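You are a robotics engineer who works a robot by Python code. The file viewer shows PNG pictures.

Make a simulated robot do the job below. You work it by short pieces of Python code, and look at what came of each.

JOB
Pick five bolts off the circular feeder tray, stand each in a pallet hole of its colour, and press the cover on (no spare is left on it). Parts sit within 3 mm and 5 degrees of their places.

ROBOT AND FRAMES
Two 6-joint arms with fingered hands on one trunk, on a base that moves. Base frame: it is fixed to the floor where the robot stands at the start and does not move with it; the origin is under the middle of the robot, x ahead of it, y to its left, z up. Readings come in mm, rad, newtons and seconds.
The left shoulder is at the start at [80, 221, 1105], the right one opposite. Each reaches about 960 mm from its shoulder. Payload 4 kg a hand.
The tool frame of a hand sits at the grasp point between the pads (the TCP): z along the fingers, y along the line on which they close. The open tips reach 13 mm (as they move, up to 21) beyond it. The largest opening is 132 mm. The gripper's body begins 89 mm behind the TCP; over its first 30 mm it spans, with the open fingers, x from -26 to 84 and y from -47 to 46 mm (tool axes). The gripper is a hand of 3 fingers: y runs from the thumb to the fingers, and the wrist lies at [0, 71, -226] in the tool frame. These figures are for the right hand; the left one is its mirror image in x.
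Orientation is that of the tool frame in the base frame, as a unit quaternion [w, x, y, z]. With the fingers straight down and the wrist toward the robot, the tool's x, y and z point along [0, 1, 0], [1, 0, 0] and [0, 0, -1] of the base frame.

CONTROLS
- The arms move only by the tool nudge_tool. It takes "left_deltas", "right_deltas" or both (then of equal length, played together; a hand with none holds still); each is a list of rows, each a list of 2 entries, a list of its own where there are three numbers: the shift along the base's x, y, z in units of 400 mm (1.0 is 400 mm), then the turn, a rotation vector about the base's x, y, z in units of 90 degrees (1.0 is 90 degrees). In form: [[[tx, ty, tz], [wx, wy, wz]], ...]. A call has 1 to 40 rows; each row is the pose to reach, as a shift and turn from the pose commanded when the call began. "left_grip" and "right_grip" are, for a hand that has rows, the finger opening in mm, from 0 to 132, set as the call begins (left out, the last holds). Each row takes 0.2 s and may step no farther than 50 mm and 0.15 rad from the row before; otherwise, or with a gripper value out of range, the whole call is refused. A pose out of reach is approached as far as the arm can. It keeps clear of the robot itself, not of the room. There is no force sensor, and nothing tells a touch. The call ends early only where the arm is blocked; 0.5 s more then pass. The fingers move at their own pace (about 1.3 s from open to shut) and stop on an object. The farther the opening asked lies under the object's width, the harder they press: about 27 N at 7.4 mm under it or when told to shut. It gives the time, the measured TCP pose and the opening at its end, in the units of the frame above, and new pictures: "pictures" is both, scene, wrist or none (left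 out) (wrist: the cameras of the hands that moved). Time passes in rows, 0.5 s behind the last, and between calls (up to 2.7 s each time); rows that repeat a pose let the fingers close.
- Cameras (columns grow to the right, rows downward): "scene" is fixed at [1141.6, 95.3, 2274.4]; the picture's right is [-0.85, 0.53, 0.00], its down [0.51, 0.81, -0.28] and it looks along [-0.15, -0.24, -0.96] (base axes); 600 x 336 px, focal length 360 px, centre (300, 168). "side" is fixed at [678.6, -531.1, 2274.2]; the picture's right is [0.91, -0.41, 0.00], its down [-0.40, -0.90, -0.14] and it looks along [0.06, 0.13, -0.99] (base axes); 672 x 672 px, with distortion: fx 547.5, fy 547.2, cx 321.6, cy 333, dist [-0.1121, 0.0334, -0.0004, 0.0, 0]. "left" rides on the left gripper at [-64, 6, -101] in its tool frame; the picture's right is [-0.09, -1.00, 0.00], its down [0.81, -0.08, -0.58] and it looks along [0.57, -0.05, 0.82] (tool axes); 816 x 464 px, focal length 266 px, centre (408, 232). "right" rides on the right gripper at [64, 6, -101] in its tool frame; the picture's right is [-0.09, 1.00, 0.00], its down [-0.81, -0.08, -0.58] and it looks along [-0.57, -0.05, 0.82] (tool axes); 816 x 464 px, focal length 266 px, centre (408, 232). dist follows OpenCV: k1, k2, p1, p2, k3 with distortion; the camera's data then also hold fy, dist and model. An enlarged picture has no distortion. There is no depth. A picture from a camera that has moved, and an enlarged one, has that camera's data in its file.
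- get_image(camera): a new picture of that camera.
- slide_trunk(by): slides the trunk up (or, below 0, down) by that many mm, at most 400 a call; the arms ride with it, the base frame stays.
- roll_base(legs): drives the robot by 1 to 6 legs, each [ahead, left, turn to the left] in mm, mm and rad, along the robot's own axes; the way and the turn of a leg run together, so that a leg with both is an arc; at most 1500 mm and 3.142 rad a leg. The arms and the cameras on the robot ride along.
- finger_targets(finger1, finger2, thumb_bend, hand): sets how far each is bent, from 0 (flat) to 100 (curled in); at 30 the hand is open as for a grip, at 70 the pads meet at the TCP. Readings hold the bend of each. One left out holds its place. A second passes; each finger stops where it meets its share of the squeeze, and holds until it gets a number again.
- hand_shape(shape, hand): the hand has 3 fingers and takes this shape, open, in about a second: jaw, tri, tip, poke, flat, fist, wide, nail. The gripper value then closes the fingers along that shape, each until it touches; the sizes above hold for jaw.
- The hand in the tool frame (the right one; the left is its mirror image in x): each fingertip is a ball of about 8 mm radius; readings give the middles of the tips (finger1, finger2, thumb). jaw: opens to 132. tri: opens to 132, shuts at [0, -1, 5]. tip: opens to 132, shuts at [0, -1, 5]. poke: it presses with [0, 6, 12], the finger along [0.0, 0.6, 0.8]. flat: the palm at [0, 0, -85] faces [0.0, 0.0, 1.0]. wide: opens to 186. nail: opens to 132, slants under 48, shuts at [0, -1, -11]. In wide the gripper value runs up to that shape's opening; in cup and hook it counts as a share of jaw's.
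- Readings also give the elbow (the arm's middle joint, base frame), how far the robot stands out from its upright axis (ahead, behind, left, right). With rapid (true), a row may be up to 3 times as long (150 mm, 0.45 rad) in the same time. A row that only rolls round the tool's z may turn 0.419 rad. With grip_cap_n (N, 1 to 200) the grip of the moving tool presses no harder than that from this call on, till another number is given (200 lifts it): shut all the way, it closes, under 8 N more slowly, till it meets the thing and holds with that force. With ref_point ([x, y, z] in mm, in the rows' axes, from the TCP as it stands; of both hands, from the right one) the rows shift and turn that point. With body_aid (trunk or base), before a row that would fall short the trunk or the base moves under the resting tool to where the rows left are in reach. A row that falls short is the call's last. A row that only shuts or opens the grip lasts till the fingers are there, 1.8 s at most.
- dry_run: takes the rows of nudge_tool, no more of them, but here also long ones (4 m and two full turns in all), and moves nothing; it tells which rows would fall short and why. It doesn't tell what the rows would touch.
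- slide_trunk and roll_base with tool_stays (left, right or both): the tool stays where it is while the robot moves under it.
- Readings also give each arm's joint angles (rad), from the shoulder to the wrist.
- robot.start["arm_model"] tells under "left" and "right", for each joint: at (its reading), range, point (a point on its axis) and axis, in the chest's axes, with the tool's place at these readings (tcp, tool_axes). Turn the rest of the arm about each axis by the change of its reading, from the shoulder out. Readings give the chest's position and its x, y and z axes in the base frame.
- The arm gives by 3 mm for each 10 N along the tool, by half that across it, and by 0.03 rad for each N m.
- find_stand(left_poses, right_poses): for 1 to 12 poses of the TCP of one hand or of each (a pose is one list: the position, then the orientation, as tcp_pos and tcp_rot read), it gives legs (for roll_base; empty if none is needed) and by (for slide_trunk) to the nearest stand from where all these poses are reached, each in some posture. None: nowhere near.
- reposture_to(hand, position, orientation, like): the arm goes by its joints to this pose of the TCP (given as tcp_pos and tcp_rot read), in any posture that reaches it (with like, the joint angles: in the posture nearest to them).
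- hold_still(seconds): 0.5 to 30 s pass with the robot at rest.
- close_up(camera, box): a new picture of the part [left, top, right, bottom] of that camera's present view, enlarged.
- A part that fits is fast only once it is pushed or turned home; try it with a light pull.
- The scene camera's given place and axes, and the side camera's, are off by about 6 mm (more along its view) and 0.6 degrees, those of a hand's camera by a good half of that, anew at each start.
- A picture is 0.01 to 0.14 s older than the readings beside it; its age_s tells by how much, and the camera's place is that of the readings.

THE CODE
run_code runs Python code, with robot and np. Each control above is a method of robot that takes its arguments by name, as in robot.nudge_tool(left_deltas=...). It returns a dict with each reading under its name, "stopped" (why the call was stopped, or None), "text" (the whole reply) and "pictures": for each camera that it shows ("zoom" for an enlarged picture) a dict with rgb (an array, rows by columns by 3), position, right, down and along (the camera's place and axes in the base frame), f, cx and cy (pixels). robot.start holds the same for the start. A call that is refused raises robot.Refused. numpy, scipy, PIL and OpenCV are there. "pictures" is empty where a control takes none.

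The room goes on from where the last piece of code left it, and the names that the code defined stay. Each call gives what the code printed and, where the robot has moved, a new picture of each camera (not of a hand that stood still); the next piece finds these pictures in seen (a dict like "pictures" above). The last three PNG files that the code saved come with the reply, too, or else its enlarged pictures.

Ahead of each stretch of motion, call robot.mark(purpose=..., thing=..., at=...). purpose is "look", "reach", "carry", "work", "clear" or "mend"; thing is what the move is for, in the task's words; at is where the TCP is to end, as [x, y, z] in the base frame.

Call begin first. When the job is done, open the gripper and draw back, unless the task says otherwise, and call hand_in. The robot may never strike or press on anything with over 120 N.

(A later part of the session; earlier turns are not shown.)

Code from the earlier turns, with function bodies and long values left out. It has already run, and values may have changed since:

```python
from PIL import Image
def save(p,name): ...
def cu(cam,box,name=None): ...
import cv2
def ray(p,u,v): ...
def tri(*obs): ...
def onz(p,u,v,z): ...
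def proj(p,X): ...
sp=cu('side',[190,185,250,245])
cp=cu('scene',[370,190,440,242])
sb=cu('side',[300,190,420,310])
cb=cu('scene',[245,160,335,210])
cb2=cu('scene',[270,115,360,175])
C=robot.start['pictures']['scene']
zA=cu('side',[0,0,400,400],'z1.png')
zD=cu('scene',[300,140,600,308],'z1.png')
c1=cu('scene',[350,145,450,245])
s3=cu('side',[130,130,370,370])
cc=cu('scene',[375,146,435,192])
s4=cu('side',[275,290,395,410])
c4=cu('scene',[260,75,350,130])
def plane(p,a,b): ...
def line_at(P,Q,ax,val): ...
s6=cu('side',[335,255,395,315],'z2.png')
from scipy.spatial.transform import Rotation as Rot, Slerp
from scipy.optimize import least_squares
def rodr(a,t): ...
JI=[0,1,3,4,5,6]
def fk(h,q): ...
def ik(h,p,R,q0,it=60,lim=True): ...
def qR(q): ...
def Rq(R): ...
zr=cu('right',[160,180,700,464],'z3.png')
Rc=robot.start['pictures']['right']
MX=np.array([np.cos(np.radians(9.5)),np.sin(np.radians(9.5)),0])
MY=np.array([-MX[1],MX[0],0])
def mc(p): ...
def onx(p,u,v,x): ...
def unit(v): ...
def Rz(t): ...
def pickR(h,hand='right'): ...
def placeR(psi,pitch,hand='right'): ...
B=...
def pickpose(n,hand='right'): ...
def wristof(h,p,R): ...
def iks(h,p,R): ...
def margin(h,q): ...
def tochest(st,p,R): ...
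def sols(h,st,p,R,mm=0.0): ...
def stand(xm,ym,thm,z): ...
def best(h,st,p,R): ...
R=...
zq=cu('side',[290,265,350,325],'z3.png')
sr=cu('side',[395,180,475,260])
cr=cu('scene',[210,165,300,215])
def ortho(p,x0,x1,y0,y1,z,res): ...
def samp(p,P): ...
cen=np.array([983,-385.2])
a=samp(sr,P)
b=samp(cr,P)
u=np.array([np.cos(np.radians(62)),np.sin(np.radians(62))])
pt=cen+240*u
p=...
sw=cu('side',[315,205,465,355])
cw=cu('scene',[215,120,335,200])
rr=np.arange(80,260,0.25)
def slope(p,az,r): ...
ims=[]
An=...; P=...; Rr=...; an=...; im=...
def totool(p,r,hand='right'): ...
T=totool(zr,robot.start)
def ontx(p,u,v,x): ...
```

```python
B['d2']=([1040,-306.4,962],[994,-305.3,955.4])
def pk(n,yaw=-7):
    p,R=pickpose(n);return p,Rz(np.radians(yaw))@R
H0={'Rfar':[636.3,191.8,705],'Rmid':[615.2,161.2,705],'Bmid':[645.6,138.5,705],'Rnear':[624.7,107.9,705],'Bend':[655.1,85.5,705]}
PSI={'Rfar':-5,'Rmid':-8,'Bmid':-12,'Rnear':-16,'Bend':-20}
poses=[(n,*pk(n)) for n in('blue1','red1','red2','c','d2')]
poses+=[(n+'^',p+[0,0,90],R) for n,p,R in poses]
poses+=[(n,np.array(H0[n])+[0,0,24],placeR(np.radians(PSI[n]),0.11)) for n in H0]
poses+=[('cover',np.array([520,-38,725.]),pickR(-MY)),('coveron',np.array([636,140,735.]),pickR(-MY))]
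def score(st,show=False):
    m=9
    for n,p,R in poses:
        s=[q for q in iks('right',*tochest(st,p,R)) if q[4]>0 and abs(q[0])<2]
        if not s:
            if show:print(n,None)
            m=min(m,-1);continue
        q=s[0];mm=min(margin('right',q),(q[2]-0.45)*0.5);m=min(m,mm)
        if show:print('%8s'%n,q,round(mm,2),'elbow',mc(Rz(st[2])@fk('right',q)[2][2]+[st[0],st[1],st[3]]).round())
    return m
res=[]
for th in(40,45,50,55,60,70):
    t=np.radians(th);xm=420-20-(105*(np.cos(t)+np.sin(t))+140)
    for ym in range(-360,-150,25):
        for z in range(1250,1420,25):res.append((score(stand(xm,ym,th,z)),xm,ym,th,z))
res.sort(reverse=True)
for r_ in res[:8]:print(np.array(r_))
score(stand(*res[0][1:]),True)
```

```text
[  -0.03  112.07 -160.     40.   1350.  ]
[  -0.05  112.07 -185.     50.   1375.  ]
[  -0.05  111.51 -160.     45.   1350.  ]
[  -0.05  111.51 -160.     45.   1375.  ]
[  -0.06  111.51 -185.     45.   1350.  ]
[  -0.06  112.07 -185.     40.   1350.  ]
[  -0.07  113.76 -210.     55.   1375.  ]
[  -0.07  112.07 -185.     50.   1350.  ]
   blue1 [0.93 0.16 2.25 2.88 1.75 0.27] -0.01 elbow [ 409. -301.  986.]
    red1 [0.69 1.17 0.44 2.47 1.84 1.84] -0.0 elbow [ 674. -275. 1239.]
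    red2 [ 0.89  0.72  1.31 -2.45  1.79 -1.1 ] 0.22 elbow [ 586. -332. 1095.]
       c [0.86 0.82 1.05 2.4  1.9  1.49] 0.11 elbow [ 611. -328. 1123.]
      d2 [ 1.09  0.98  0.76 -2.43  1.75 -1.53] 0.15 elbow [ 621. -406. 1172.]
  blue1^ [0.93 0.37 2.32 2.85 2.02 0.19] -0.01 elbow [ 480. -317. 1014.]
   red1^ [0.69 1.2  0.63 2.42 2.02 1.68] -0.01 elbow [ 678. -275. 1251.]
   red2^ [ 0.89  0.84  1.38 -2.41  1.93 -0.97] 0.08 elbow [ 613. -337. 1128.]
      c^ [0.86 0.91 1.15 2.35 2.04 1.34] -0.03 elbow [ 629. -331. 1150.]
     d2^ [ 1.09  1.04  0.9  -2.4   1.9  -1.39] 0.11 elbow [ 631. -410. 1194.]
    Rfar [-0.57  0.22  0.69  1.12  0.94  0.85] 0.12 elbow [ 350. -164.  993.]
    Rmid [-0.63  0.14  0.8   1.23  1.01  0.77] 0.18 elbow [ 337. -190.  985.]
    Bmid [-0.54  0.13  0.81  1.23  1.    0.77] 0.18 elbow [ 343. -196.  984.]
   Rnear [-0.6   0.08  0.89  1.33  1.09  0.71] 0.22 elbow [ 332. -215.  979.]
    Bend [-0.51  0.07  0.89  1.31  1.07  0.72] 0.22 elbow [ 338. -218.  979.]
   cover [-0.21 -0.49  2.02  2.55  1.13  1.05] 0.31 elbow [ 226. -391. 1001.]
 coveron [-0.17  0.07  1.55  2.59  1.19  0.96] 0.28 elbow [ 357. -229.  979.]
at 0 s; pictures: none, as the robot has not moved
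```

```python
PSI={'Rfar':5,'Rmid':0,'Bmid':-2,'Rnear':-8,'Bend':-12}
poses=[(n,*pk(n,-11 if n=='blue1' else -7)) for n in('blue1','red1','red2','c','d2')]
poses+=[(n+'^',p+[0,0,55],R) for n,p,R in poses]
poses+=[(n,np.array(H0[n])+[0,0,24],placeR(np.radians(PSI[n]),0.11)) for n in H0]
poses+=[('cover',np.array([520,-38,725.]),pickR(-MY)),('coveron',np.array([636,140,735.]),pickR(-MY))]
res=[]
for th in(35,40,45,50):
    t=np.radians(th);xm=408-(105*(np.cos(t)+np.sin(t))+140)
    for ym in range(-280,-150,20):
        for z in range(1290,1420,20):res.append((score(stand(xm,ym,th,z)),xm,ym,th,z))
res.sort(reverse=True)
for r_ in res[:6]:print(np.array(r_))
score(stand(*res[0][1:]),True)
print('ladder',onz(Rc,295,360,0),onz(C,500,72,0))
BOX={'table':(410,1600,-1300,372,0,668),'ctrl':(575,765,-205,-133,668,862),'grey':(628,720,-135,-85,668,850),'plate':(745,762,-205,-80,668,885),'ped':(825,1070,-125,95,668,986),
'win':(590,735,-610,-465,1005,1030),'sensor':(640,725,-620,-485,1170,1400),'post':(450,560,-735,-605,668,1400),'beam':(380,1500,-720,-608,1300,1400),'chute':(848,935,-800,-533,1012,1100),
'corner':(540,600,320,380,668,1900),'cover':(465,545,-210,-42,668,730),'pallet':(612,683,-46,106,668,705),'roof':(505,600,-1300,380,1800,2000)}
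def envd(Pw,skip=()):
    M=np.stack([Pw@MX,Pw@MY,Pw[:,2]],-1);out={}
    for n,b in BOX.items():
        if n in skip:continue
        lo=np.array(b[0::2]);hi=np.array(b[1::2]);d=np.maximum(lo-M,M-hi);out[n]=np.linalg.norm(np.maximum(d,0),axis=1)+np.minimum(d.max(1),0)
    rho=np.linalg.norm(Pw[:,:2]-cen,axis=1)
    az=np.degrees(np.arctan2(Pw[:,1]-cen[1],Pw[:,0]-cen[0]))%360
    top=np.interp(az,[0,77,93,180,270,360],[1035,1026,1022,1010,1050,1050])
    for n,d in(('ring',np.stack([np.maximum(rho-270,176-rho),Pw[:,2]-977],-1)),('wall',np.stack([np.abs(rho-178)-3,Pw[:,2]-top],-1)),('track',np.stack([np.abs(rho-158)-18,Pw[:,2]-top+20],-1)),('floor',np.stack([rho-176,Pw[:,2]-952],-1))):
        if n not in skip:out[n]=np.linalg.norm(np.maximum(d,0),axis=1)+np.minimum(d.max(1),0)
    return out
def handsph(g):
    y=g/2+8;zt=13-8*((y-41.5)/33.5)**2;L=[]
    ch=np.array([[y,zt,8],[np.interp(y,[8,75],[25,63]),zt-23,9],[np.interp(y,[8,75],[35,52]),-46,10.5],[32,-86,12]])
    ch=np.vstack([ch,(ch[1:]+ch[:-1])/2])
    for x,s in((12,1),(-12,1),(0,-1)):L+=[(x,s*a,b,r) for a,b,r in ch]
    L+=[(0,-22,-110,28),(0,22,-110,28),(64,6,-104,22),(40,6,-115,22),(0,0,-140,48),(0,26,-172,50)]
    return np.array(L,float)
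def clearance(st,q,g,skip=(),bolt=False):
    p,R,P,A=fk('right',q);Q=Rz(st[2]);o=np.array([st[0],st[1],st[3]])
    S_=[np.r_[P[1]+(P[2]-P[1])*t,52] for t in np.linspace(0,1,8)]+[np.r_[P[2],66]]+[np.r_[P[2]+(P[4]-P[2])*t,50] for t in np.linspace(.15,1,8)]+[np.r_[P[4],58]]
    hs=handsph(g)
    if bolt:hs=np.vstack([hs,[[-29,0,7,4.5]]])
    S_=np.vstack([S_,np.c_[p+hs[:,:3]@R.T,hs[:,3]]]);Pw=S_[:,:3]@Q.T+o
    d=envd(Pw,skip);return {n:((v-S_[:,3]).min(),int((v-S_[:,3]).argmin())) for n,v in d.items()}
```

```text
[   0.03  120.07 -160.     40.   1370.  ]
[   0.01  120.07 -180.     40.   1370.  ]
[   0.    120.07 -160.     40.   1350.  ]
[   0.    119.51 -180.     45.   1390.  ]
[  -0.    120.07 -200.     50.   1390.  ]
[  -0.    119.51 -180.     45.   1370.  ]
   blue1 [0.92 0.11 2.24 2.83 1.71 0.34] 0.03 elbow [ 398. -296. 1001.]
    red1 [0.69 1.1  0.52 2.47 1.85 1.83] 0.04 elbow [ 674. -275. 1235.]
    red2 [ 0.89  0.68  1.33 -2.45  1.77 -1.11] 0.24 elbow [ 583. -330. 1103.]
       c [0.86 0.78 1.07 2.41 1.88 1.5 ] 0.13 elbow [ 609. -327. 1131.]
      d2 [ 1.1   0.94  0.78 -2.44  1.74 -1.54] 0.17 elbow [ 621. -405. 1178.]
  blue1^ [0.92 0.22 2.3  2.82 1.87 0.29] 0.04 elbow [ 439. -305. 1013.]
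   red1^ [0.69 1.11 0.66 2.43 1.97 1.73] 0.04 elbow [ 675. -275. 1238.]
   red2^ [ 0.89  0.74  1.39 -2.43  1.86 -1.04] 0.15 elbow [ 599. -333. 1120.]
      c^ [0.86 0.82 1.15 2.38 1.97 1.41] 0.03 elbow [ 619. -329. 1144.]
     d2^ [ 1.1   0.96  0.89 -2.42  1.84 -1.45] 0.17 elbow [ 626. -407. 1187.]
    Rfar [-0.54  0.15  0.71  0.89  0.83  1.01] 0.13 elbow [ 353. -191. 1005.]
    Rmid [-0.62  0.1   0.78  1.07  0.93  0.9 ] 0.17 elbow [ 341. -208. 1001.]
    Bmid [-0.52  0.06  0.83  1.02  0.88  0.91] 0.19 elbow [ 343. -222.  998.]
   Rnear [-0.61  0.03  0.87  1.19  1.01  0.83] 0.21 elbow [ 335. -232.  996.]
    Bend [-0.51  0.02  0.88  1.17  0.99  0.83] 0.21 elbow [ 339. -236.  996.]
   cover [-0.24 -0.49  1.97  2.52  1.1   1.12] 0.34 elbow [ 237. -395. 1022.]
 coveron [-0.18  0.07  1.5   2.57  1.15  1.01] 0.29 elbow [ 362. -231.  999.]
ladder [ -932.92 -2324.61     0.  ] [-796.28 -308.28    0.  ]
at 0 s; pictures: none, as the robot has not moved
```

```python
ST=stand(120,-165,41,1365);print(np.array(ST))
th=ST[2];V=np.array([[np.sin(th),-(1-np.cos(th))],[1-np.cos(th),np.sin(th)]])/th
leg=np.linalg.solve(V,ST[:2]);print(leg)
def show(r,keys=('stopped','time_s','right_tcp_pos','right_tcp_rot','right_grip_width','right_joint angles','right_fingertips','right_bend','chest position','robot x, y, heading')):
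    print({k:r.get(k) for k in keys})
robot.mark(purpose='reach',thing='blue bolt on the feeder tray',at=[772,-277,990])
r=robot.slide_trunk(by=260);show(r)
r=robot.roll_base(legs=[[float(leg[0]),float(leg[1]),float(th)]]);print(r['text'])
```

```text
[ 145.59 -142.93    0.88 1365.  ]
[  73.05 -197.72]
{'stopped': None, 'time_s': 3.8, 'right_tcp_pos': [276.7, -198.9, 1437.5], 'right_tcp_rot': [-0.001, 0.707, 0.707, -0.001], 'right_grip_width': 131.8, 'right_joint angles': [-0.086, 1.405, 0.0, 2.175, -0.061, 2.005, 0.04], 'right_fingertips': [[12.1, 74.3, 5.3], [-12.3, 73.7, 4.8], [-0.1, -75.3, 4.4]], 'right_bend': [30.0, 30.0, 30.0], 'chest position': [2.3, -0.2, 1362.4], 'robot x, y, heading': [-1.9, 1.7, -0.004]}
time_s: 6.7
left_tcp_pos: [-7.8, 347.4, 820.3]
left_tcp_rot: [-0.11, 0.326, 0.913, 0.221]
left_grip_width: 131.8
left_shape: jaw
left_bend: [30.0, 30.0, 30.0]
left_fingertips: [[-11.9, 74.5, 4.7], [11.6, 74.5, 5.7], [0.1, -75.2, 3.4]]
left_joint angles: [0.579, -0.405, 0.0, 2.201, -0.487, -1.897, -0.588]
left_elbow: [11.9, -52.2, 1001.8]
right_tcp_pos: [471.3, -53.7, 1438.3]
right_tcp_rot: [-0.001, 0.337, 0.941, -0.002]
right_grip_width: 131.8
right_shape: jaw
right_bend: [30.0, 30.0, 30.0]
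right_fingertips: [[12.1, 74.3, 5.3], [-12.3, 73.7, 4.8], [-0.1, -75.3, 4.4]]
right_joint angles: [-0.086, 1.405, 0.0, 2.175, -0.061, 2.005, 0.04]
right_elbow: [578.1, 88.7, 1336.7]
trunk travel left (down, up): [-615.0, 225.0]
robot x, y, heading: [145.6, -140.9, 0.882]
stands out: [528.0, 290.0, 448.0, 298.0]
chest position: [145.6, -139.5, 1362.6]
chest axes: [[0.633, 0.7742, -0.0015], [-0.7742, 0.633, -0.0006], [0.0005, 0.0015, 1.0]]
at 7 s; pictures: scene, right, left, side
```

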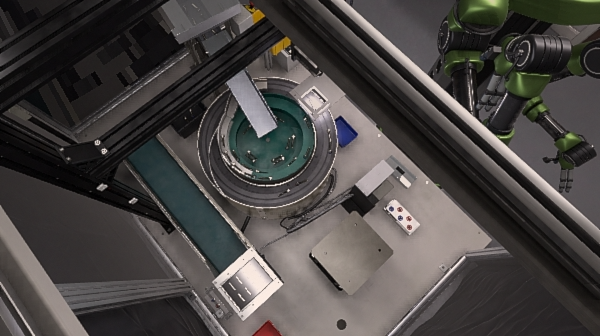

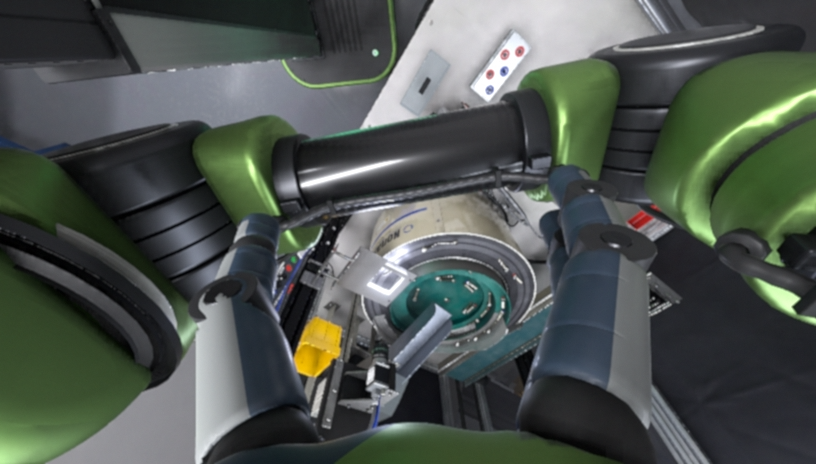

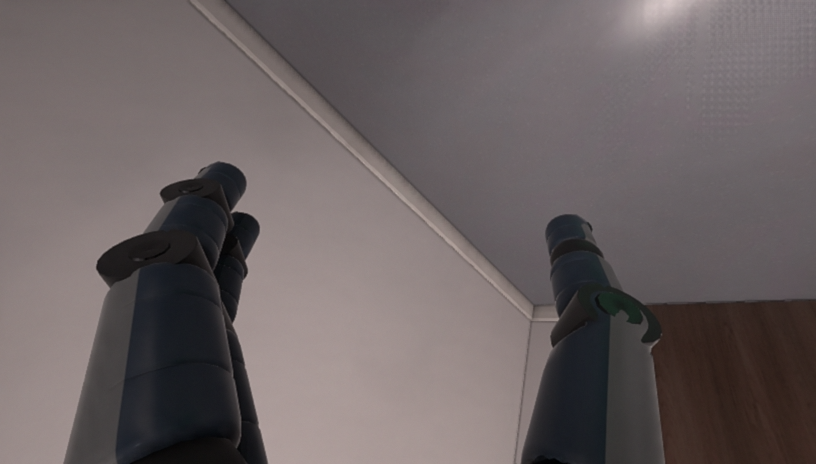

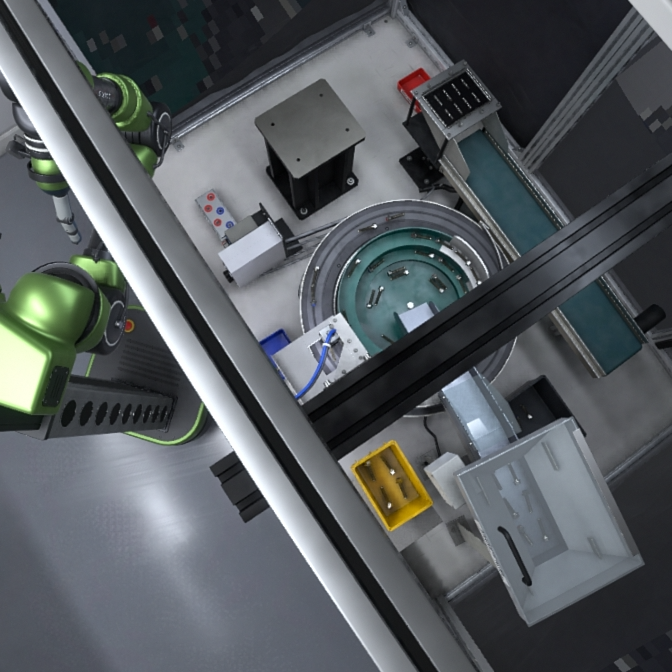

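```python
r0=r
rc1=cu('right',[390,20,540,125],'z1.png')
rc2=cu('right',[350,220,550,350],'z2.png')
rc3=cu('right',[270,230,470,430],'z3.png')
print({k:v for k,v in rc1.items() if k!='rgb'})
```

```text
{'position': array([ 427.8,   -7.4, 1539.4]), 'right': array([ 0.7 ,  0.71, -0.  ]), 'down': array([ 0.58, -0.57,  0.57]), 'along': array([ 0.41, -0.41, -0.82]), 'f': 1176.7, 'cx': 156.1, 'cy': 936.8, 'age_s': 0.04}
at 7 s; pictures: z1.png, z2.png, z3.png
```

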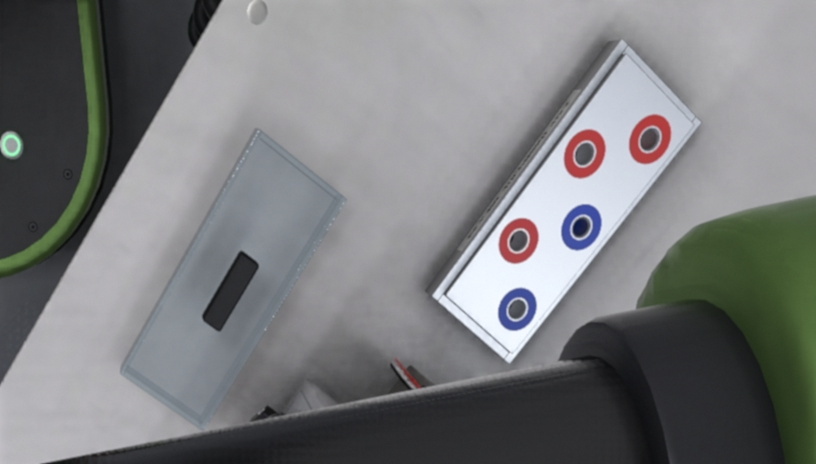

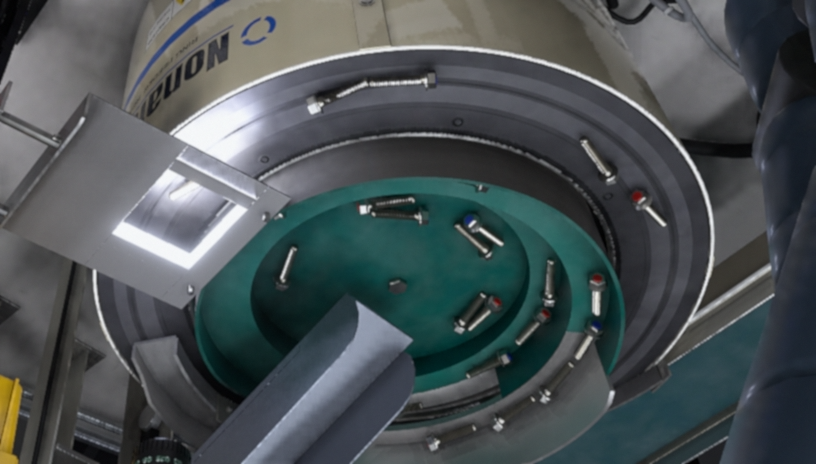

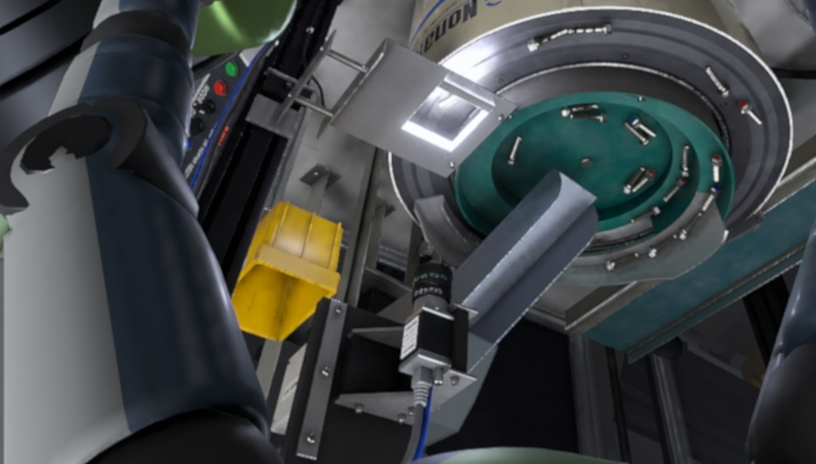

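```python
OBS=[]
def meta(p): return {k:(np.array(v,float) if k in('position','right','down','along') else v) for k,v in p.items() if k!='rgb'}
def ob(n,kind,p,u,v,s=1.0,view=None): OBS.append((n,kind,meta(p),float(u),float(v),s,view))
for n,a,b,c in [('Rfar',(235,136),(328,241),(650,138.5)),('Rmid',(207.5,264.5),(325.5,186),(584.5,153)),('Bmid',(340,292),(270,181),(581.5,227)),('Rnear',(313,421),(267.5,127),(518.5,240.5)),('Bend',(446,448),(212.5,122.5),(517,309))]:
    ob(n,'side',sp,*a);ob(n,'scene',cp,*b,0.7);ob(n,'hand',rc1,*c,0.7,'v0')
for n,a,cc_,b,c in [('center',(613,645),cb2,(36,139),(396,286)),('screw',(217,426),cb2,(307,234),(458,122)),('screw2',(484,218),cb,(288,169),None)]:
    ob(n,'side',sb,*a);ob(n,'scene',cc_,*b)
    if c:ob(n,'hand',rc2,*c,1.0,'v0')
for n,a,b in [('ped hole',(s3,474,92),(c1,152,267)),('ped h2',(zA,465,229),(zD,159,220)),('ped h3',(zA,542,180),(zD,99,280)),('plate corner',(s4,326,143),(c4,360,273))]:
    ob(n,'side',*a);ob(n,'scene',*b)
ob('plate corner','hand',rc2,291,200,1.5,'v0')
ob('tablebolt','scene',cc,461.5,264);ob('tablebolt','hand',rc1,257,11,1,'v0')
def corr(p,d):
    F=np.array([p['right'],p['down'],p['along']],float).T;F=Rot.from_matrix(F).as_matrix() if False else F
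    o=dict(p);o['position']=np.array(p['position'])+F@d[:3];G=F@Rot.from_rotvec(d[3:]/1000).as_matrix()
    o['right'],o['down'],o['along']=G.T;return o
CAL={'side':np.zeros(6),'scene':np.zeros(6),'hand':np.zeros(6)};PT={};VW={}
FIX={}   # points known in the base frame: name -> (xyz, sigma)
def BA(verbose=True):
    names=sorted({o[0] for o in OBS});views=sorted({o[6] for o in OBS if o[6]})
    for n in names:
        if n not in PT: PT[n]=FIX[n][0] if n in FIX else tri(*[(o[2],o[3],o[4]) for o in OBS if o[0]==n])[0]
    x0=np.r_[CAL['side'],CAL['scene'],CAL['hand'],np.ravel([VW.get(v,np.zeros(6)) for v in views]),np.ravel([PT[n] for n in names])]
    nv=18+6*len(views)
    def f(x,raw=False):
        c={'side':x[:6],'scene':x[6:12],'hand':x[12:18]};P=x[nv:].reshape(-1,3);out=[];cache={}
        for n,k,p,u,v,s,vw in OBS:
            key=(k,vw,p['f'],p['cx'],p['cy'])
            if key not in cache:
                d=c[k]+(x[18+6*views.index(vw):24+6*views.index(vw)] if vw else 0);cache[key]=corr(p,d)
            out.append((proj(cache[key],P[names.index(n)])-[u,v])/s)
        if raw:return out
        pr=[x[:6]/[4,4,8,7,7,7],x[6:12]/[4,4,8,7,7,7],x[12:18]/[2.5,2.5,4,4,4,4],(x[18:nv].reshape(-1,6)/[.6,.6,.6,1.5,1.5,1.5]).ravel()]
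        pr+=[(P[names.index(n)]-FIX[n][0])/FIX[n][1] for n in FIX if n in names]
        return np.r_[np.ravel(out),np.concatenate(pr)]
    s=least_squares(f,x0,loss='soft_l1',f_scale=2.0);x=s.x
    CAL.update(side=x[:6],scene=x[6:12],hand=x[12:18])
    for i,v in enumerate(views):VW[v]=x[18+6*i:24+6*i]
    for i,n in enumerate(names):PT[n]=x[nv+3*i:nv+3*i+3]
    if verbose:
        print(CAL);print({n:PT[n].round(1) for n in names})
        print('big res',[(o[0],o[1],o[6],e.round(1)) for o,e in zip(OBS,f(x,True)) if np.abs(e).max()>2])
def K(p,kind,view=None): return corr(p,CAL[kind]+VW.get(view,0))
BA()
a=K(cc,'scene');b=K(rc1,'hand','v0')
for n,u,v in[('cover top front -y',(203,65),(121,372)),('cover top front +y',(390,234),(258,129)),('handle top f-',(247,146),(203,319)),('handle top f+',(301,195),(243,251))]:
    print(n,*tri((a,*u),(b,*v)))
for z in(668,700):print(z,[mc(onz(b,*p,z)).round() for p in[(121,372),(258,129),(346,199),(203,428)]])
print('sensor',[mc(tri((K(rc3,'hand','v0'),*u),(K(s4,'side'),*v))[0]) for u,v in[((402,372),(246,233)),((475,379),(366,127))]])
```

```text
{'side': array([ 2.39, -0.37,  4.19, -0.41,  2.64, -0.39]), 'scene': array([ 0.39,  0.23, -0.12,  2.97,  1.03, -0.89]), 'hand': array([-0.56, -0.27, -1.72, -0.99,  0.49,  2.39])}
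{'Bend': array([657.6,  80.2, 715.7]), 'Bmid': array([648.2, 132.9, 715.4]), 'Rfar': array([638.9, 186. , 714.6]), 'Rmid': array([618.1, 155.3, 714. ]), 'Rnear': array([627.6, 102.3, 714.7]), 'center': array([ 983.1, -386.8,  975.9]), 'ped h2': array([863. , 177.8, 987.5]), 'ped h3': array([1008.8,  204.6,  989.3]), 'ped hole': array([883.4,  60.5, 990.5]), 'plate corner': array([ 798.3, -342.8, 1030.2]), 'screw': array([ 864.5, -228.6,  983.2]), 'screw2': array([1011.2, -190.7,  984.6]), 'tablebolt': array([434.8,  66.3, 678.9])}
big res []
cover top front -y [ 508.75 -120.86  714.52] [0.0, 0.0]
cover top front +y [475.08  28.06 711.93] [0.4, 0.4]
handle top f- [522.26 -61.97 727.83] [0.2, 0.2]
handle top f+ [512.76 -19.59 727.44] [0.1, 0.1]
668 [array([ 485., -210.,  668.]), array([476., -50., 668.]), array([544., -46., 668.]), array([ 552., -206.,  668.])]
700 [array([ 483., -205.,  700.]), array([474., -51., 700.]), array([539., -47., 700.]), array([ 547., -202.,  700.])]
sensor [array([ 655.21, -520.48, 1319.13]), array([ 710.23, -510.46, 1312.71])]
at 7 s; pictures: none, as the robot has not moved
```

```python
from scipy.interpolate import CubicSpline, PchipInterpolator
LAST=r0
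def cur_stand(r=None):
    r=r or LAST;c=r['chest position'];a=r['chest axes'][0];return (c[0],c[1],np.arctan2(a[1],a[0]),c[2])
def curq(r=None): return np.array((r or LAST)['right_joint angles'])[JI]
def mpose(r=None): r=r or LAST;return np.array(r['right_tcp_pos']),qR(r['right_tcp_rot'])
CMD=list(mpose())
def wfk(q,st=None):
    st=st or cur_stand();p,R,_,_=fk('right',q);Q=Rz(st[2]);return Q@p+[st[0],st[1],st[3]],Q@R
def wik(p,R,qn=None,st=None):
    st=st or cur_stand();s=iks('right',*tochest(st,p,R))
    if not s: return None
    if qn is None: q=[q for q in s if q[4]>0 and abs(q[0])<2][0]
    else:
        s=[qn+(q-qn+np.pi)%(2*np.pi)-np.pi for q in s];q=min(s,key=lambda q:np.abs(q-qn).sum())
    return ik('right',*tochest(st,p,R),q,lim=False)[0]
def rv(Ra,Rb): return Rot.from_matrix(Ra@Rb.T).as_rotvec()
def Rv(v): return Rot.from_rotvec(v).as_matrix()
def jpath(qs,p0,R0,n=120):
    qs=np.array(qs);d=np.r_[0,np.cumsum(np.linalg.norm(np.diff(qs,axis=0)*[2,2,2,1,1,1],axis=1))];d/=d[-1]
    cs=CubicSpline(d,qs,bc_type='natural');pa,Ra=wfk(qs[0]);dp=p0-pa;dr=rv(R0,Ra);out=[]
    for s in np.linspace(0,1,n):
        p,R=wfk(cs(s));w=max(0,1-s*2);out.append((p+dp*w,Rv(dr*w)@R))
    return out
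def line(a,b,n=20):
    v=rv(b[1],a[1]);return [(a[0]+(b[0]-a[0])*s,Rv(v*s)@a[1]) for s in np.linspace(0,1,n)]
def smooth(path,mm):
    # rounds the corners: resample evenly, then a moving average of width mm that keeps both ends
    P=np.array([p for p,R in path]);Rs=Rot.from_matrix([R for p,R in path])
    ds=np.linalg.norm(np.diff(P,axis=0),axis=1)+250*(Rs[1:]*Rs[:-1].inv()).magnitude();keep=np.r_[True,ds>1e-6];P=P[keep];Rs=Rs[keep];s=np.r_[0,np.cumsum(ds[ds>1e-6])]
    n=max(int(s[-1]/3),10);t=np.linspace(0,s[-1],n);P=np.c_[[np.interp(t,s,P[:,i]) for i in range(3)]].T;Rs=Slerp(s,Rs)(np.clip(t,0,s[-1]));w=int(mm/2/(t[1]-t[0]));out=[]
    for i in range(n):
        k=min(w,i,n-1-i);out.append((P[i-k:i+k+1].mean(0),Rs[i-k:i+k+1].mean().as_matrix()))
    return out
def timed(path,vmax=42,wmax=0.13,v0=8,v1=5,acc=12):
    P=np.array([p for p,R in path]);Rs=Rot.from_matrix([R for p,R in path])
    ds=np.maximum(np.linalg.norm(np.diff(P,axis=0),axis=1),(Rs[1:]*Rs[:-1].inv()).magnitude()*vmax/wmax);keep=np.r_[True,ds>1e-9];P=P[keep];Rs=Rs[keep];s=np.r_[0,np.cumsum(ds[ds>1e-9])]
    g=np.linspace(0,s[-1],600);v=np.minimum(vmax,np.minimum(np.sqrt(v0**2+2*acc*g),np.sqrt(v1**2+2*acc*(s[-1]-g))))
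    T=np.r_[0,np.cumsum(np.diff(g)*2/(v[1:]+v[:-1]))];n=max(1,int(np.ceil(T[-1])));si=np.clip(np.interp(np.arange(1,n+1)*T[-1]/n,T,g),0,s[-1])
    Ri=Slerp(s,Rs)(si).as_matrix();return [(np.array([np.interp(x,s,P[:,i]) for i in range(3)]),R) for x,R in zip(si,Ri)]
def rows_of(ps):
    return [[((p-CMD[0])/400).tolist(),(rv(R,CMD[1])/(np.pi/2)).tolist()] for p,R in ps]
def check(ps,g,skip=(),bolt=False,q0=None,verbose=False):
    q=curq() if q0 is None else q0;worst={};mm=(9,0);mj=0
    for i,(p,R) in enumerate(ps):
        qn=wik(p,R,q)
        if qn is None: print('row',i,'out of reach');continue
        mj=max(mj,np.abs(qn-q).max());q=qn;mm=min(mm,(round(margin('right',q),3),i))
        for n,(d,k) in clearance(cur_stand(),q,g,skip,bolt).items():
            if d<worst.get(n,(60,))[0]:worst[n]=(round(d),'row',i,'sph',k)
        if verbose:print(i,q,p.round())
    print('rows',len(ps),'joint margin',mm,'max joint step',round(mj,2),'end q',q,worst);return q
def go(ps,grip=None,cap=None,pictures=None):
    global LAST
    kw={}
    if grip is not None:kw['right_grip']=float(grip)
    if cap is not None:kw['grip_cap_n']=cap
    if pictures:kw['pictures']=pictures
    r=robot.nudge_tool(right_deltas=rows_of(ps),**kw);LAST=r
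    CMD[0],CMD[1]=ps[-1][0].copy(),ps[-1][1].copy();p,R=mpose()
    print('t',r['time_s'],'stopped',r['stopped'],'tcp',p,'err',(p-CMD[0]).round(1),'rot err',np.degrees(rv(R,CMD[1])).round(2),'grip',r['right_grip_width'],'q',curq(),'chest',r['chest position'])
    if r['stopped']:print(r['text']);CMD[0],CMD[1]=p,R
    return r
p,R=pk('blue1',-11);hov=(p+[1,-2,55],R)
qh=wik(*hov);print(qh)
pre=(hov[0]+[-25,25,60],Rv(-0.25*MY)@R);qp=wik(*pre);print(qp)
path=smooth(jpath([curq(),[0.35,0.75,2.2,1.45,1.6,0.2],qp,qh],*CMD),30)
ps=timed(path);check(ps,26,verbose=True)
d=robot.dry_run(right_deltas=rows_of(ps));print(d['text'])
```

```text
[0.95 0.24 2.31 2.83 1.89 0.27]
[0.92 0.2  2.58 2.84 1.9  0.34]
0 [-0.08  1.39  2.17 -0.03  1.99  0.04] [ 476.  -59. 1438.]
1 [-0.06  1.36  2.16  0.03  1.97  0.05] [ 485.  -69. 1437.]
2 [-0.04  1.32  2.14  0.11  1.93  0.06] [ 499.  -83. 1437.]
3 [-0.01  1.28  2.13  0.21  1.88  0.06] [ 518.  -99. 1438.]
4 [0.01 1.24 2.11 0.32 1.84 0.07] [ 539. -113. 1440.]
5 [0.04 1.19 2.1  0.42 1.8  0.08] [ 563. -128. 1441.]
6 [0.07 1.14 2.09 0.54 1.75 0.1 ] [ 589. -141. 1442.]
7 [0.11 1.09 2.09 0.66 1.71 0.11] [ 620. -155. 1440.]
8 [0.14 1.03 2.09 0.79 1.68 0.12] [ 653. -167. 1434.]
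9 [0.19 0.97 2.1  0.94 1.64 0.14] [ 689. -180. 1423.]
10 [0.23 0.9  2.12 1.09 1.62 0.15] [ 724. -193. 1407.]
11 [0.28 0.83 2.15 1.25 1.6  0.17] [ 755. -206. 1384.]
12 [0.34 0.76 2.19 1.42 1.6  0.2 ] [ 782. -219. 1357.]
13 [0.4  0.69 2.25 1.6  1.61 0.22] [ 802. -232. 1324.]
14 [0.47 0.61 2.32 1.78 1.63 0.25] [ 813. -242. 1291.]
15 [0.53 0.53 2.4  1.96 1.66 0.27] [ 815. -250. 1260.]
16 [0.6  0.46 2.47 2.14 1.7  0.3 ] [ 809. -254. 1231.]
17 [0.67 0.38 2.55 2.32 1.74 0.32] [ 796. -254. 1204.]
18 [0.75 0.31 2.62 2.5  1.79 0.34] [ 778. -252. 1178.]
19 [0.82 0.25 2.65 2.67 1.85 0.36] [ 759. -249. 1152.]
20 [0.89 0.21 2.63 2.8  1.89 0.35] [ 747. -250. 1123.]
21 [0.93 0.2  2.53 2.85 1.9  0.33] [ 752. -258. 1092.]
22 [0.94 0.22 2.43 2.84 1.9  0.3 ] [ 763. -269. 1068.]
23 [0.95 0.23 2.35 2.83 1.9  0.28] [ 770. -276. 1052.]
24 [0.95 0.24 2.31 2.83 1.89 0.27] [ 773. -279. 1044.]
rows 25 joint margin (np.float64(-0.088), 19) max joint step 0.18 end q [0.95 0.24 2.31 2.83 1.89 0.27] {'sensor': (21, 'row', 24, 'sph', 41), 'win': (39, 'row', 24, 'sph', 36), 'wall': (31, 'row', 24, 'sph', 32), 'ring': (49, 'row', 24, 'sph', 25), 'track': (48, 'row', 24, 'sph', 32)}
right hand would fall short: row 19, 20, 21 (row 19: joint 3 at its end (1 is at the shoulder); short by 24.0 mm and 0.087 rad; another posture of the arm reaches the last pose; with body_aid the robot looks for a place from which the rows are in reach)
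right fingertips at the last pose, as now bent (base frame): [[705.0, -253.0, 1040.0], [717.0, -232.0, 1040.0], [839.0, -319.0, 1040.0]]
at 7 s; pictures: scene, side
```

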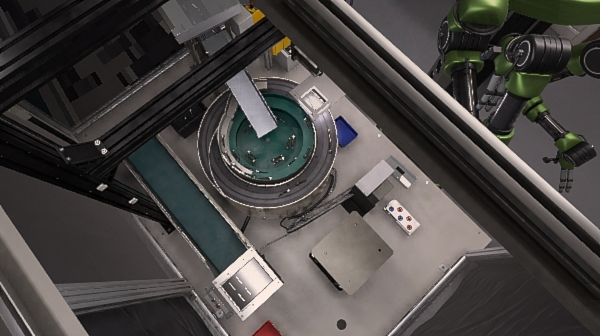

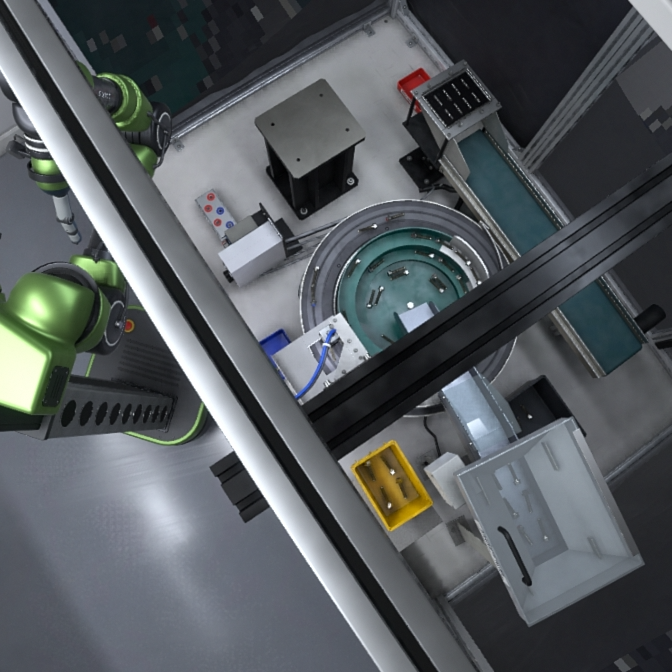

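```python
path=smooth(jpath([curq(),[0.33,0.80,2.2,1.4,1.7,0.18],[0.78,0.35,2.38,2.55,1.82,0.29],qh],*CMD),30)
ps=timed(path);check(ps,26,verbose=False);print(np.array([p for p,R in ps[-8:]]).round())
d=robot.dry_run(right_deltas=rows_of(ps));print(d['text'])
if 'fall short' not in d['text'].split('\n')[0] or 'no row' in d['text']:
    r=go(ps,grip=26);print(r['right_fingertips'],r['right_bend'])
```

```text
rows 22 joint margin (np.float64(0.01), 0) max joint step 0.19 end q [0.95 0.24 2.31 2.83 1.89 0.27] {'sensor': (21, 'row', 21, 'sph', 41), 'win': (39, 'row', 21, 'sph', 36), 'wall': (31, 'row', 21, 'sph', 32), 'ring': (49, 'row', 21, 'sph', 25), 'track': (48, 'row', 21, 'sph', 32)}
[[ 827. -235. 1244.]
 [ 829. -240. 1208.]
 [ 824. -247. 1171.]
 [ 814. -255. 1134.]
 [ 801. -264. 1098.]
 [ 788. -272. 1070.]
 [ 778. -277. 1053.]
 [ 773. -279. 1044.]]
every row is in reach
right fingertips at the last pose, as now bent (base frame): [[705.0, -253.0, 1040.0], [717.0, -232.0, 1040.0], [839.0, -319.0, 1040.0]]
t 12.2 stopped None tcp [ 775.5 -280.7 1046.3] err [ 2.4 -1.4  1.9] rot err [ 0.04  0.16 -0.18] grip 25.7 q [0.96 0.24 2.31 2.83 1.9  0.27] chest [147.6, -141.8, 1362.7]
[[13.3, 21.1, 5.9], [-11.6, 20.7, 5.8], [0.4, -21.8, 3.9]] [62.0, 62.0, 62.0]
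at 12 s; pictures: scene, right, side
```

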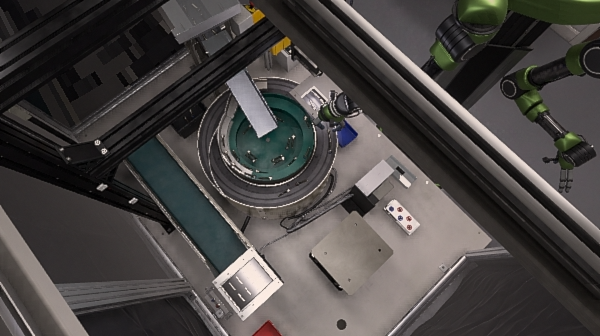

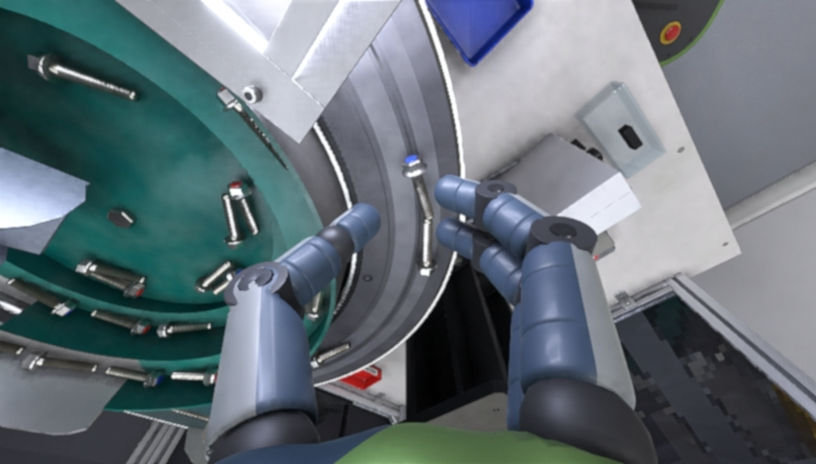

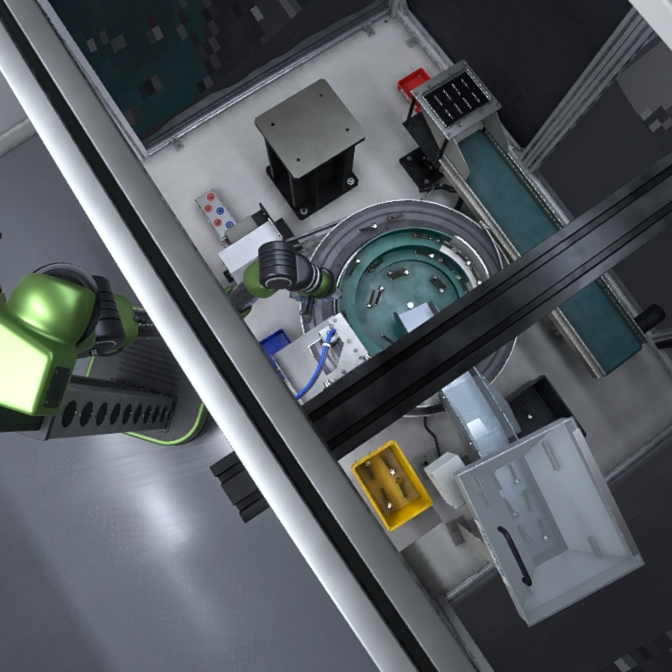

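```python
r1_=LAST
h1=cu('right',[320,130,520,290],'z1.png')
h2=cu('right',[60,150,340,340],'z2.png')
h3=cu('right',[220,40,700,300],'z3.png')
T=totool(h1,LAST);print(T['position'],T['right'],T['down'],T['along'],T['f'])
print([proj(T,t) for t in LAST['right_fingertips']])
```

```text
[ 64.4    4.59 -99.54] [-0.09  1.   -0.  ] [-0.82 -0.08 -0.57] [-0.57 -0.05  0.82] 772.2
[array([514.75, 160.76]), array([510.53, 297.81]), array([244.14, 263.47])]
at 12 s; pictures: z1.png, z2.png, z3.png
```

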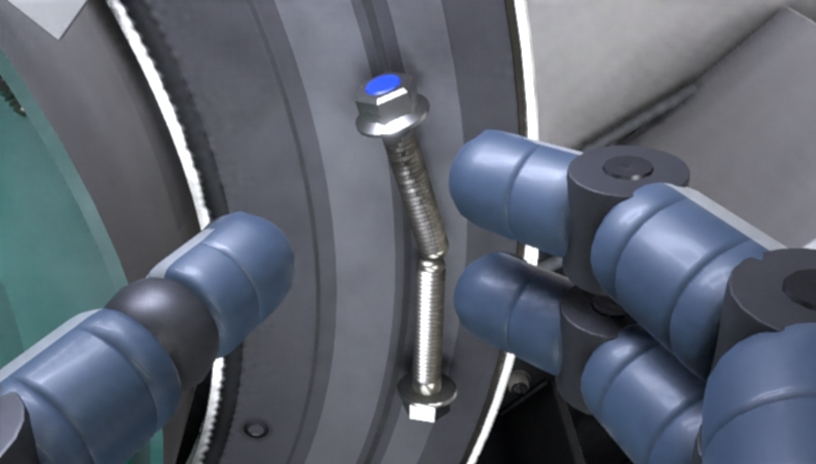

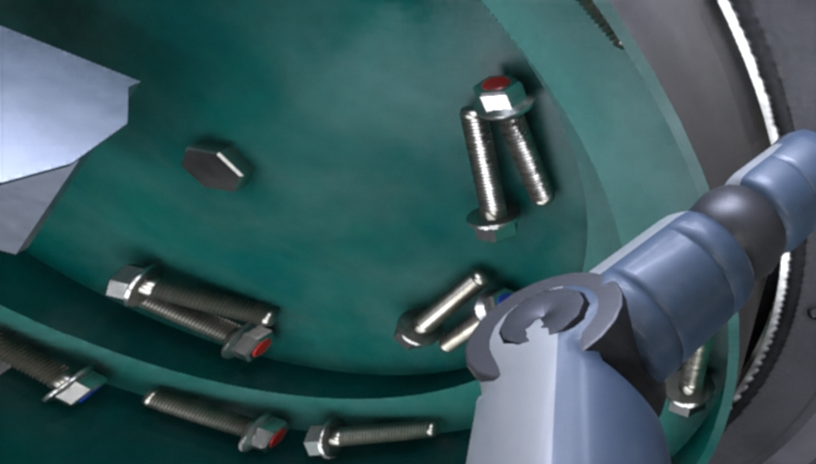

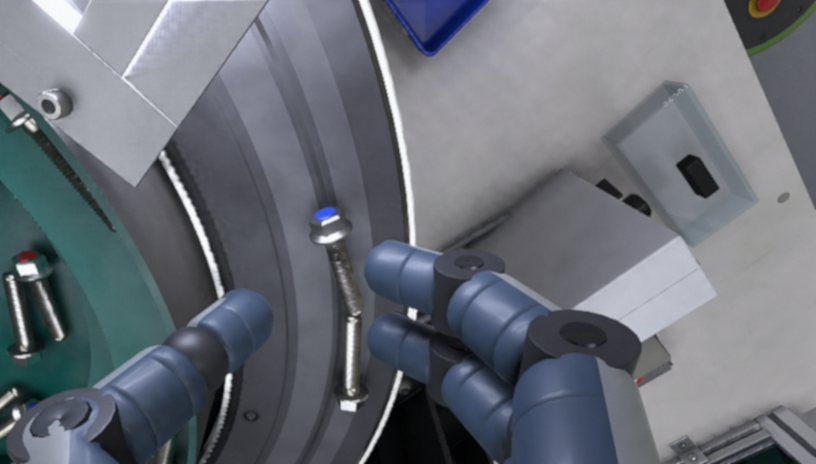

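```python
ob('b1dot','hand',h1,383,85,1.5,'v1');ob('b1dot','side',zq,265,448,1.5);ob('b1dot','scene',cb2,374,81,1.5);ob('b1dot','hand',rc2,309,107,2,'v0')
ob('screw','hand',h1,257,429,1.5,'v1');ob('plate corner','hand',h1,61,37,2,'v1');ob('center','hand',h2,214,165,2,'v1')
ob('edot','hand',h2,496,83,1.5,'v1');ob('edot','side',s6,380,591,1.5);ob('tablebolt','hand',h3,783,197,1,'v1')
ob('pscrew','hand',h3,50,104,1.5,'v1');ob('pscrew','scene',c4,347,237,1);ob('pscrew','hand',rc2,266,216,1.5,'v0')
BA()
a=K(h1,'hand','v1');print(VW)
hd=PT['b1dot'];print('dot',hd,'ring z from screw',PT['screw'][2])
for z in (hd[2]-5.5,hd[2]-4.5):print('tip',onz(a,434,252,z),onz(K(zq,'side'),249,238,z))
print('flange',onz(a,357,120,hd[2]-0.8),onz(a,428,106,hd[2]-0.8))
print('shank',onz(a,397,183,hd[2]-3),onz(a,426,176,hd[2]-3))
TN=totool(h1,LAST);TN['position']=np.array([64,6,-101.]);TC=corr(TN,CAL['hand'])
print([proj(TC,t) for t in([12,21,5],[-12,21,5],[0,-22,4])])
print('tips',ontx(TC,500,179,12),ontx(TC,500,298,-12),ontx(TC,245,262,0))
T3=totool(h3,LAST);T3['position']=np.array([64,6,-101.]);T3=corr(T3,CAL['hand'])
print('DIP',ontx(T3,470,263,21.5),'PIP',ontx(T3,583,335,23),'outer',ontx(T3,505,268,21.5),ontx(T3,641,345,23),'thumb PIP',ontx(T3,60,418,11),'thumb DIP',ontx(T3,195,357,0))
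```

```text
{'side': array([ 1.82, -1.23,  0.35,  0.51, -0.27, -0.02]), 'scene': array([-0.79,  1.1 , -3.5 , -0.47,  4.74, -4.18]), 'hand': array([ 0.53, -2.97, -4.39,  4.71,  0.92,  0.98])}
{'Bend': array([653.4,  88.2, 709.9]), 'Bmid': array([643.9, 141.3, 709.9]), 'Rfar': array([634.5, 194.7, 709.3]), 'Rmid': array([613.6, 163.8, 708.6]), 'Rnear': array([623.2, 110.5, 709.1]), 'b1dot': array([ 766.4, -289.9,  987.1]), 'center': array([ 982.4, -382.5,  968. ]), 'edot': array([ 888.9, -346. ,  961.4]), 'ped h2': array([860.7, 185.4, 984.4]), 'ped h3': array([1007.3,  212.5,  985.7]), 'ped hole': array([881.4,  67.5, 986.8]), 'plate corner': array([ 795.8, -337.7, 1023.8]), 'pscrew': array([ 793.6, -361.6, 1030.9]), 'screw': array([ 862.6, -223.2,  977.3]), 'screw2': array([1010.4, -185. ,  978.5]), 'tablebolt': array([429.2,  74.1, 673.4])}
big res [('plate corner', 'scene', None, array([ 3., -0.])), ('plate corner', 'hand', 'v0', array([-0.2, -2.7]))]
{'v0': array([ 0.04, -0.14,  0.09,  0.48,  0.21,  0.8 ]), 'v1': array([-0.01, -0.01, -0.17,  0.1 , -0.08, -0.65])}
dot [ 766.37 -289.87  987.05] ring z from screw 977.2854438990696
tip [ 782.56 -245.9   981.55] [ 782.26 -245.03  981.55]
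tip [ 782.28 -246.44  982.55] [ 782.19 -245.26  982.55]
flange [ 775.87 -286.81  986.25] [ 761.52 -280.16  986.25]
shank [ 778.25 -268.17  984.05] [ 771.78 -265.61  984.05]
[array([494.93, 192.93]), array([495.31, 316.67]), array([236.37, 281.89])]
tips [12.   22.41  9.6 ] [-12.    22.54  10.45] [  0.   -21.38  10.11]
DIP [21.5  36.89 -9.43] PIP [ 23.    46.33 -41.64] outer [ 21.5   43.4  -13.22] [ 23.    53.44 -45.39] thumb PIP [ 11.   -48.72 -39.62] thumb DIP [  0.   -32.15  -7.74]
at 12 s; pictures: none, as the robot has not moved
```

```python
f1=cu('right',[425,160,505,265],'z1.png')
f2=cu('right',[330,190,400,250],'z2.png')
print(f1['f'],f1['cx'],f1['cy'],f2['f'])
Image.fromarray(np.hstack([np.asarray(zr['rgb'])[60:180,90:210],np.asarray(zr['rgb'])[0:120,555:675]]).astype(np.uint8)).resize((1200,600),Image.BICUBIC).save('z3.png')
```

```text
1176.7 156.1 318.2 2059.3
at 12 s; pictures: z1.png, z2.png, z3.png
```

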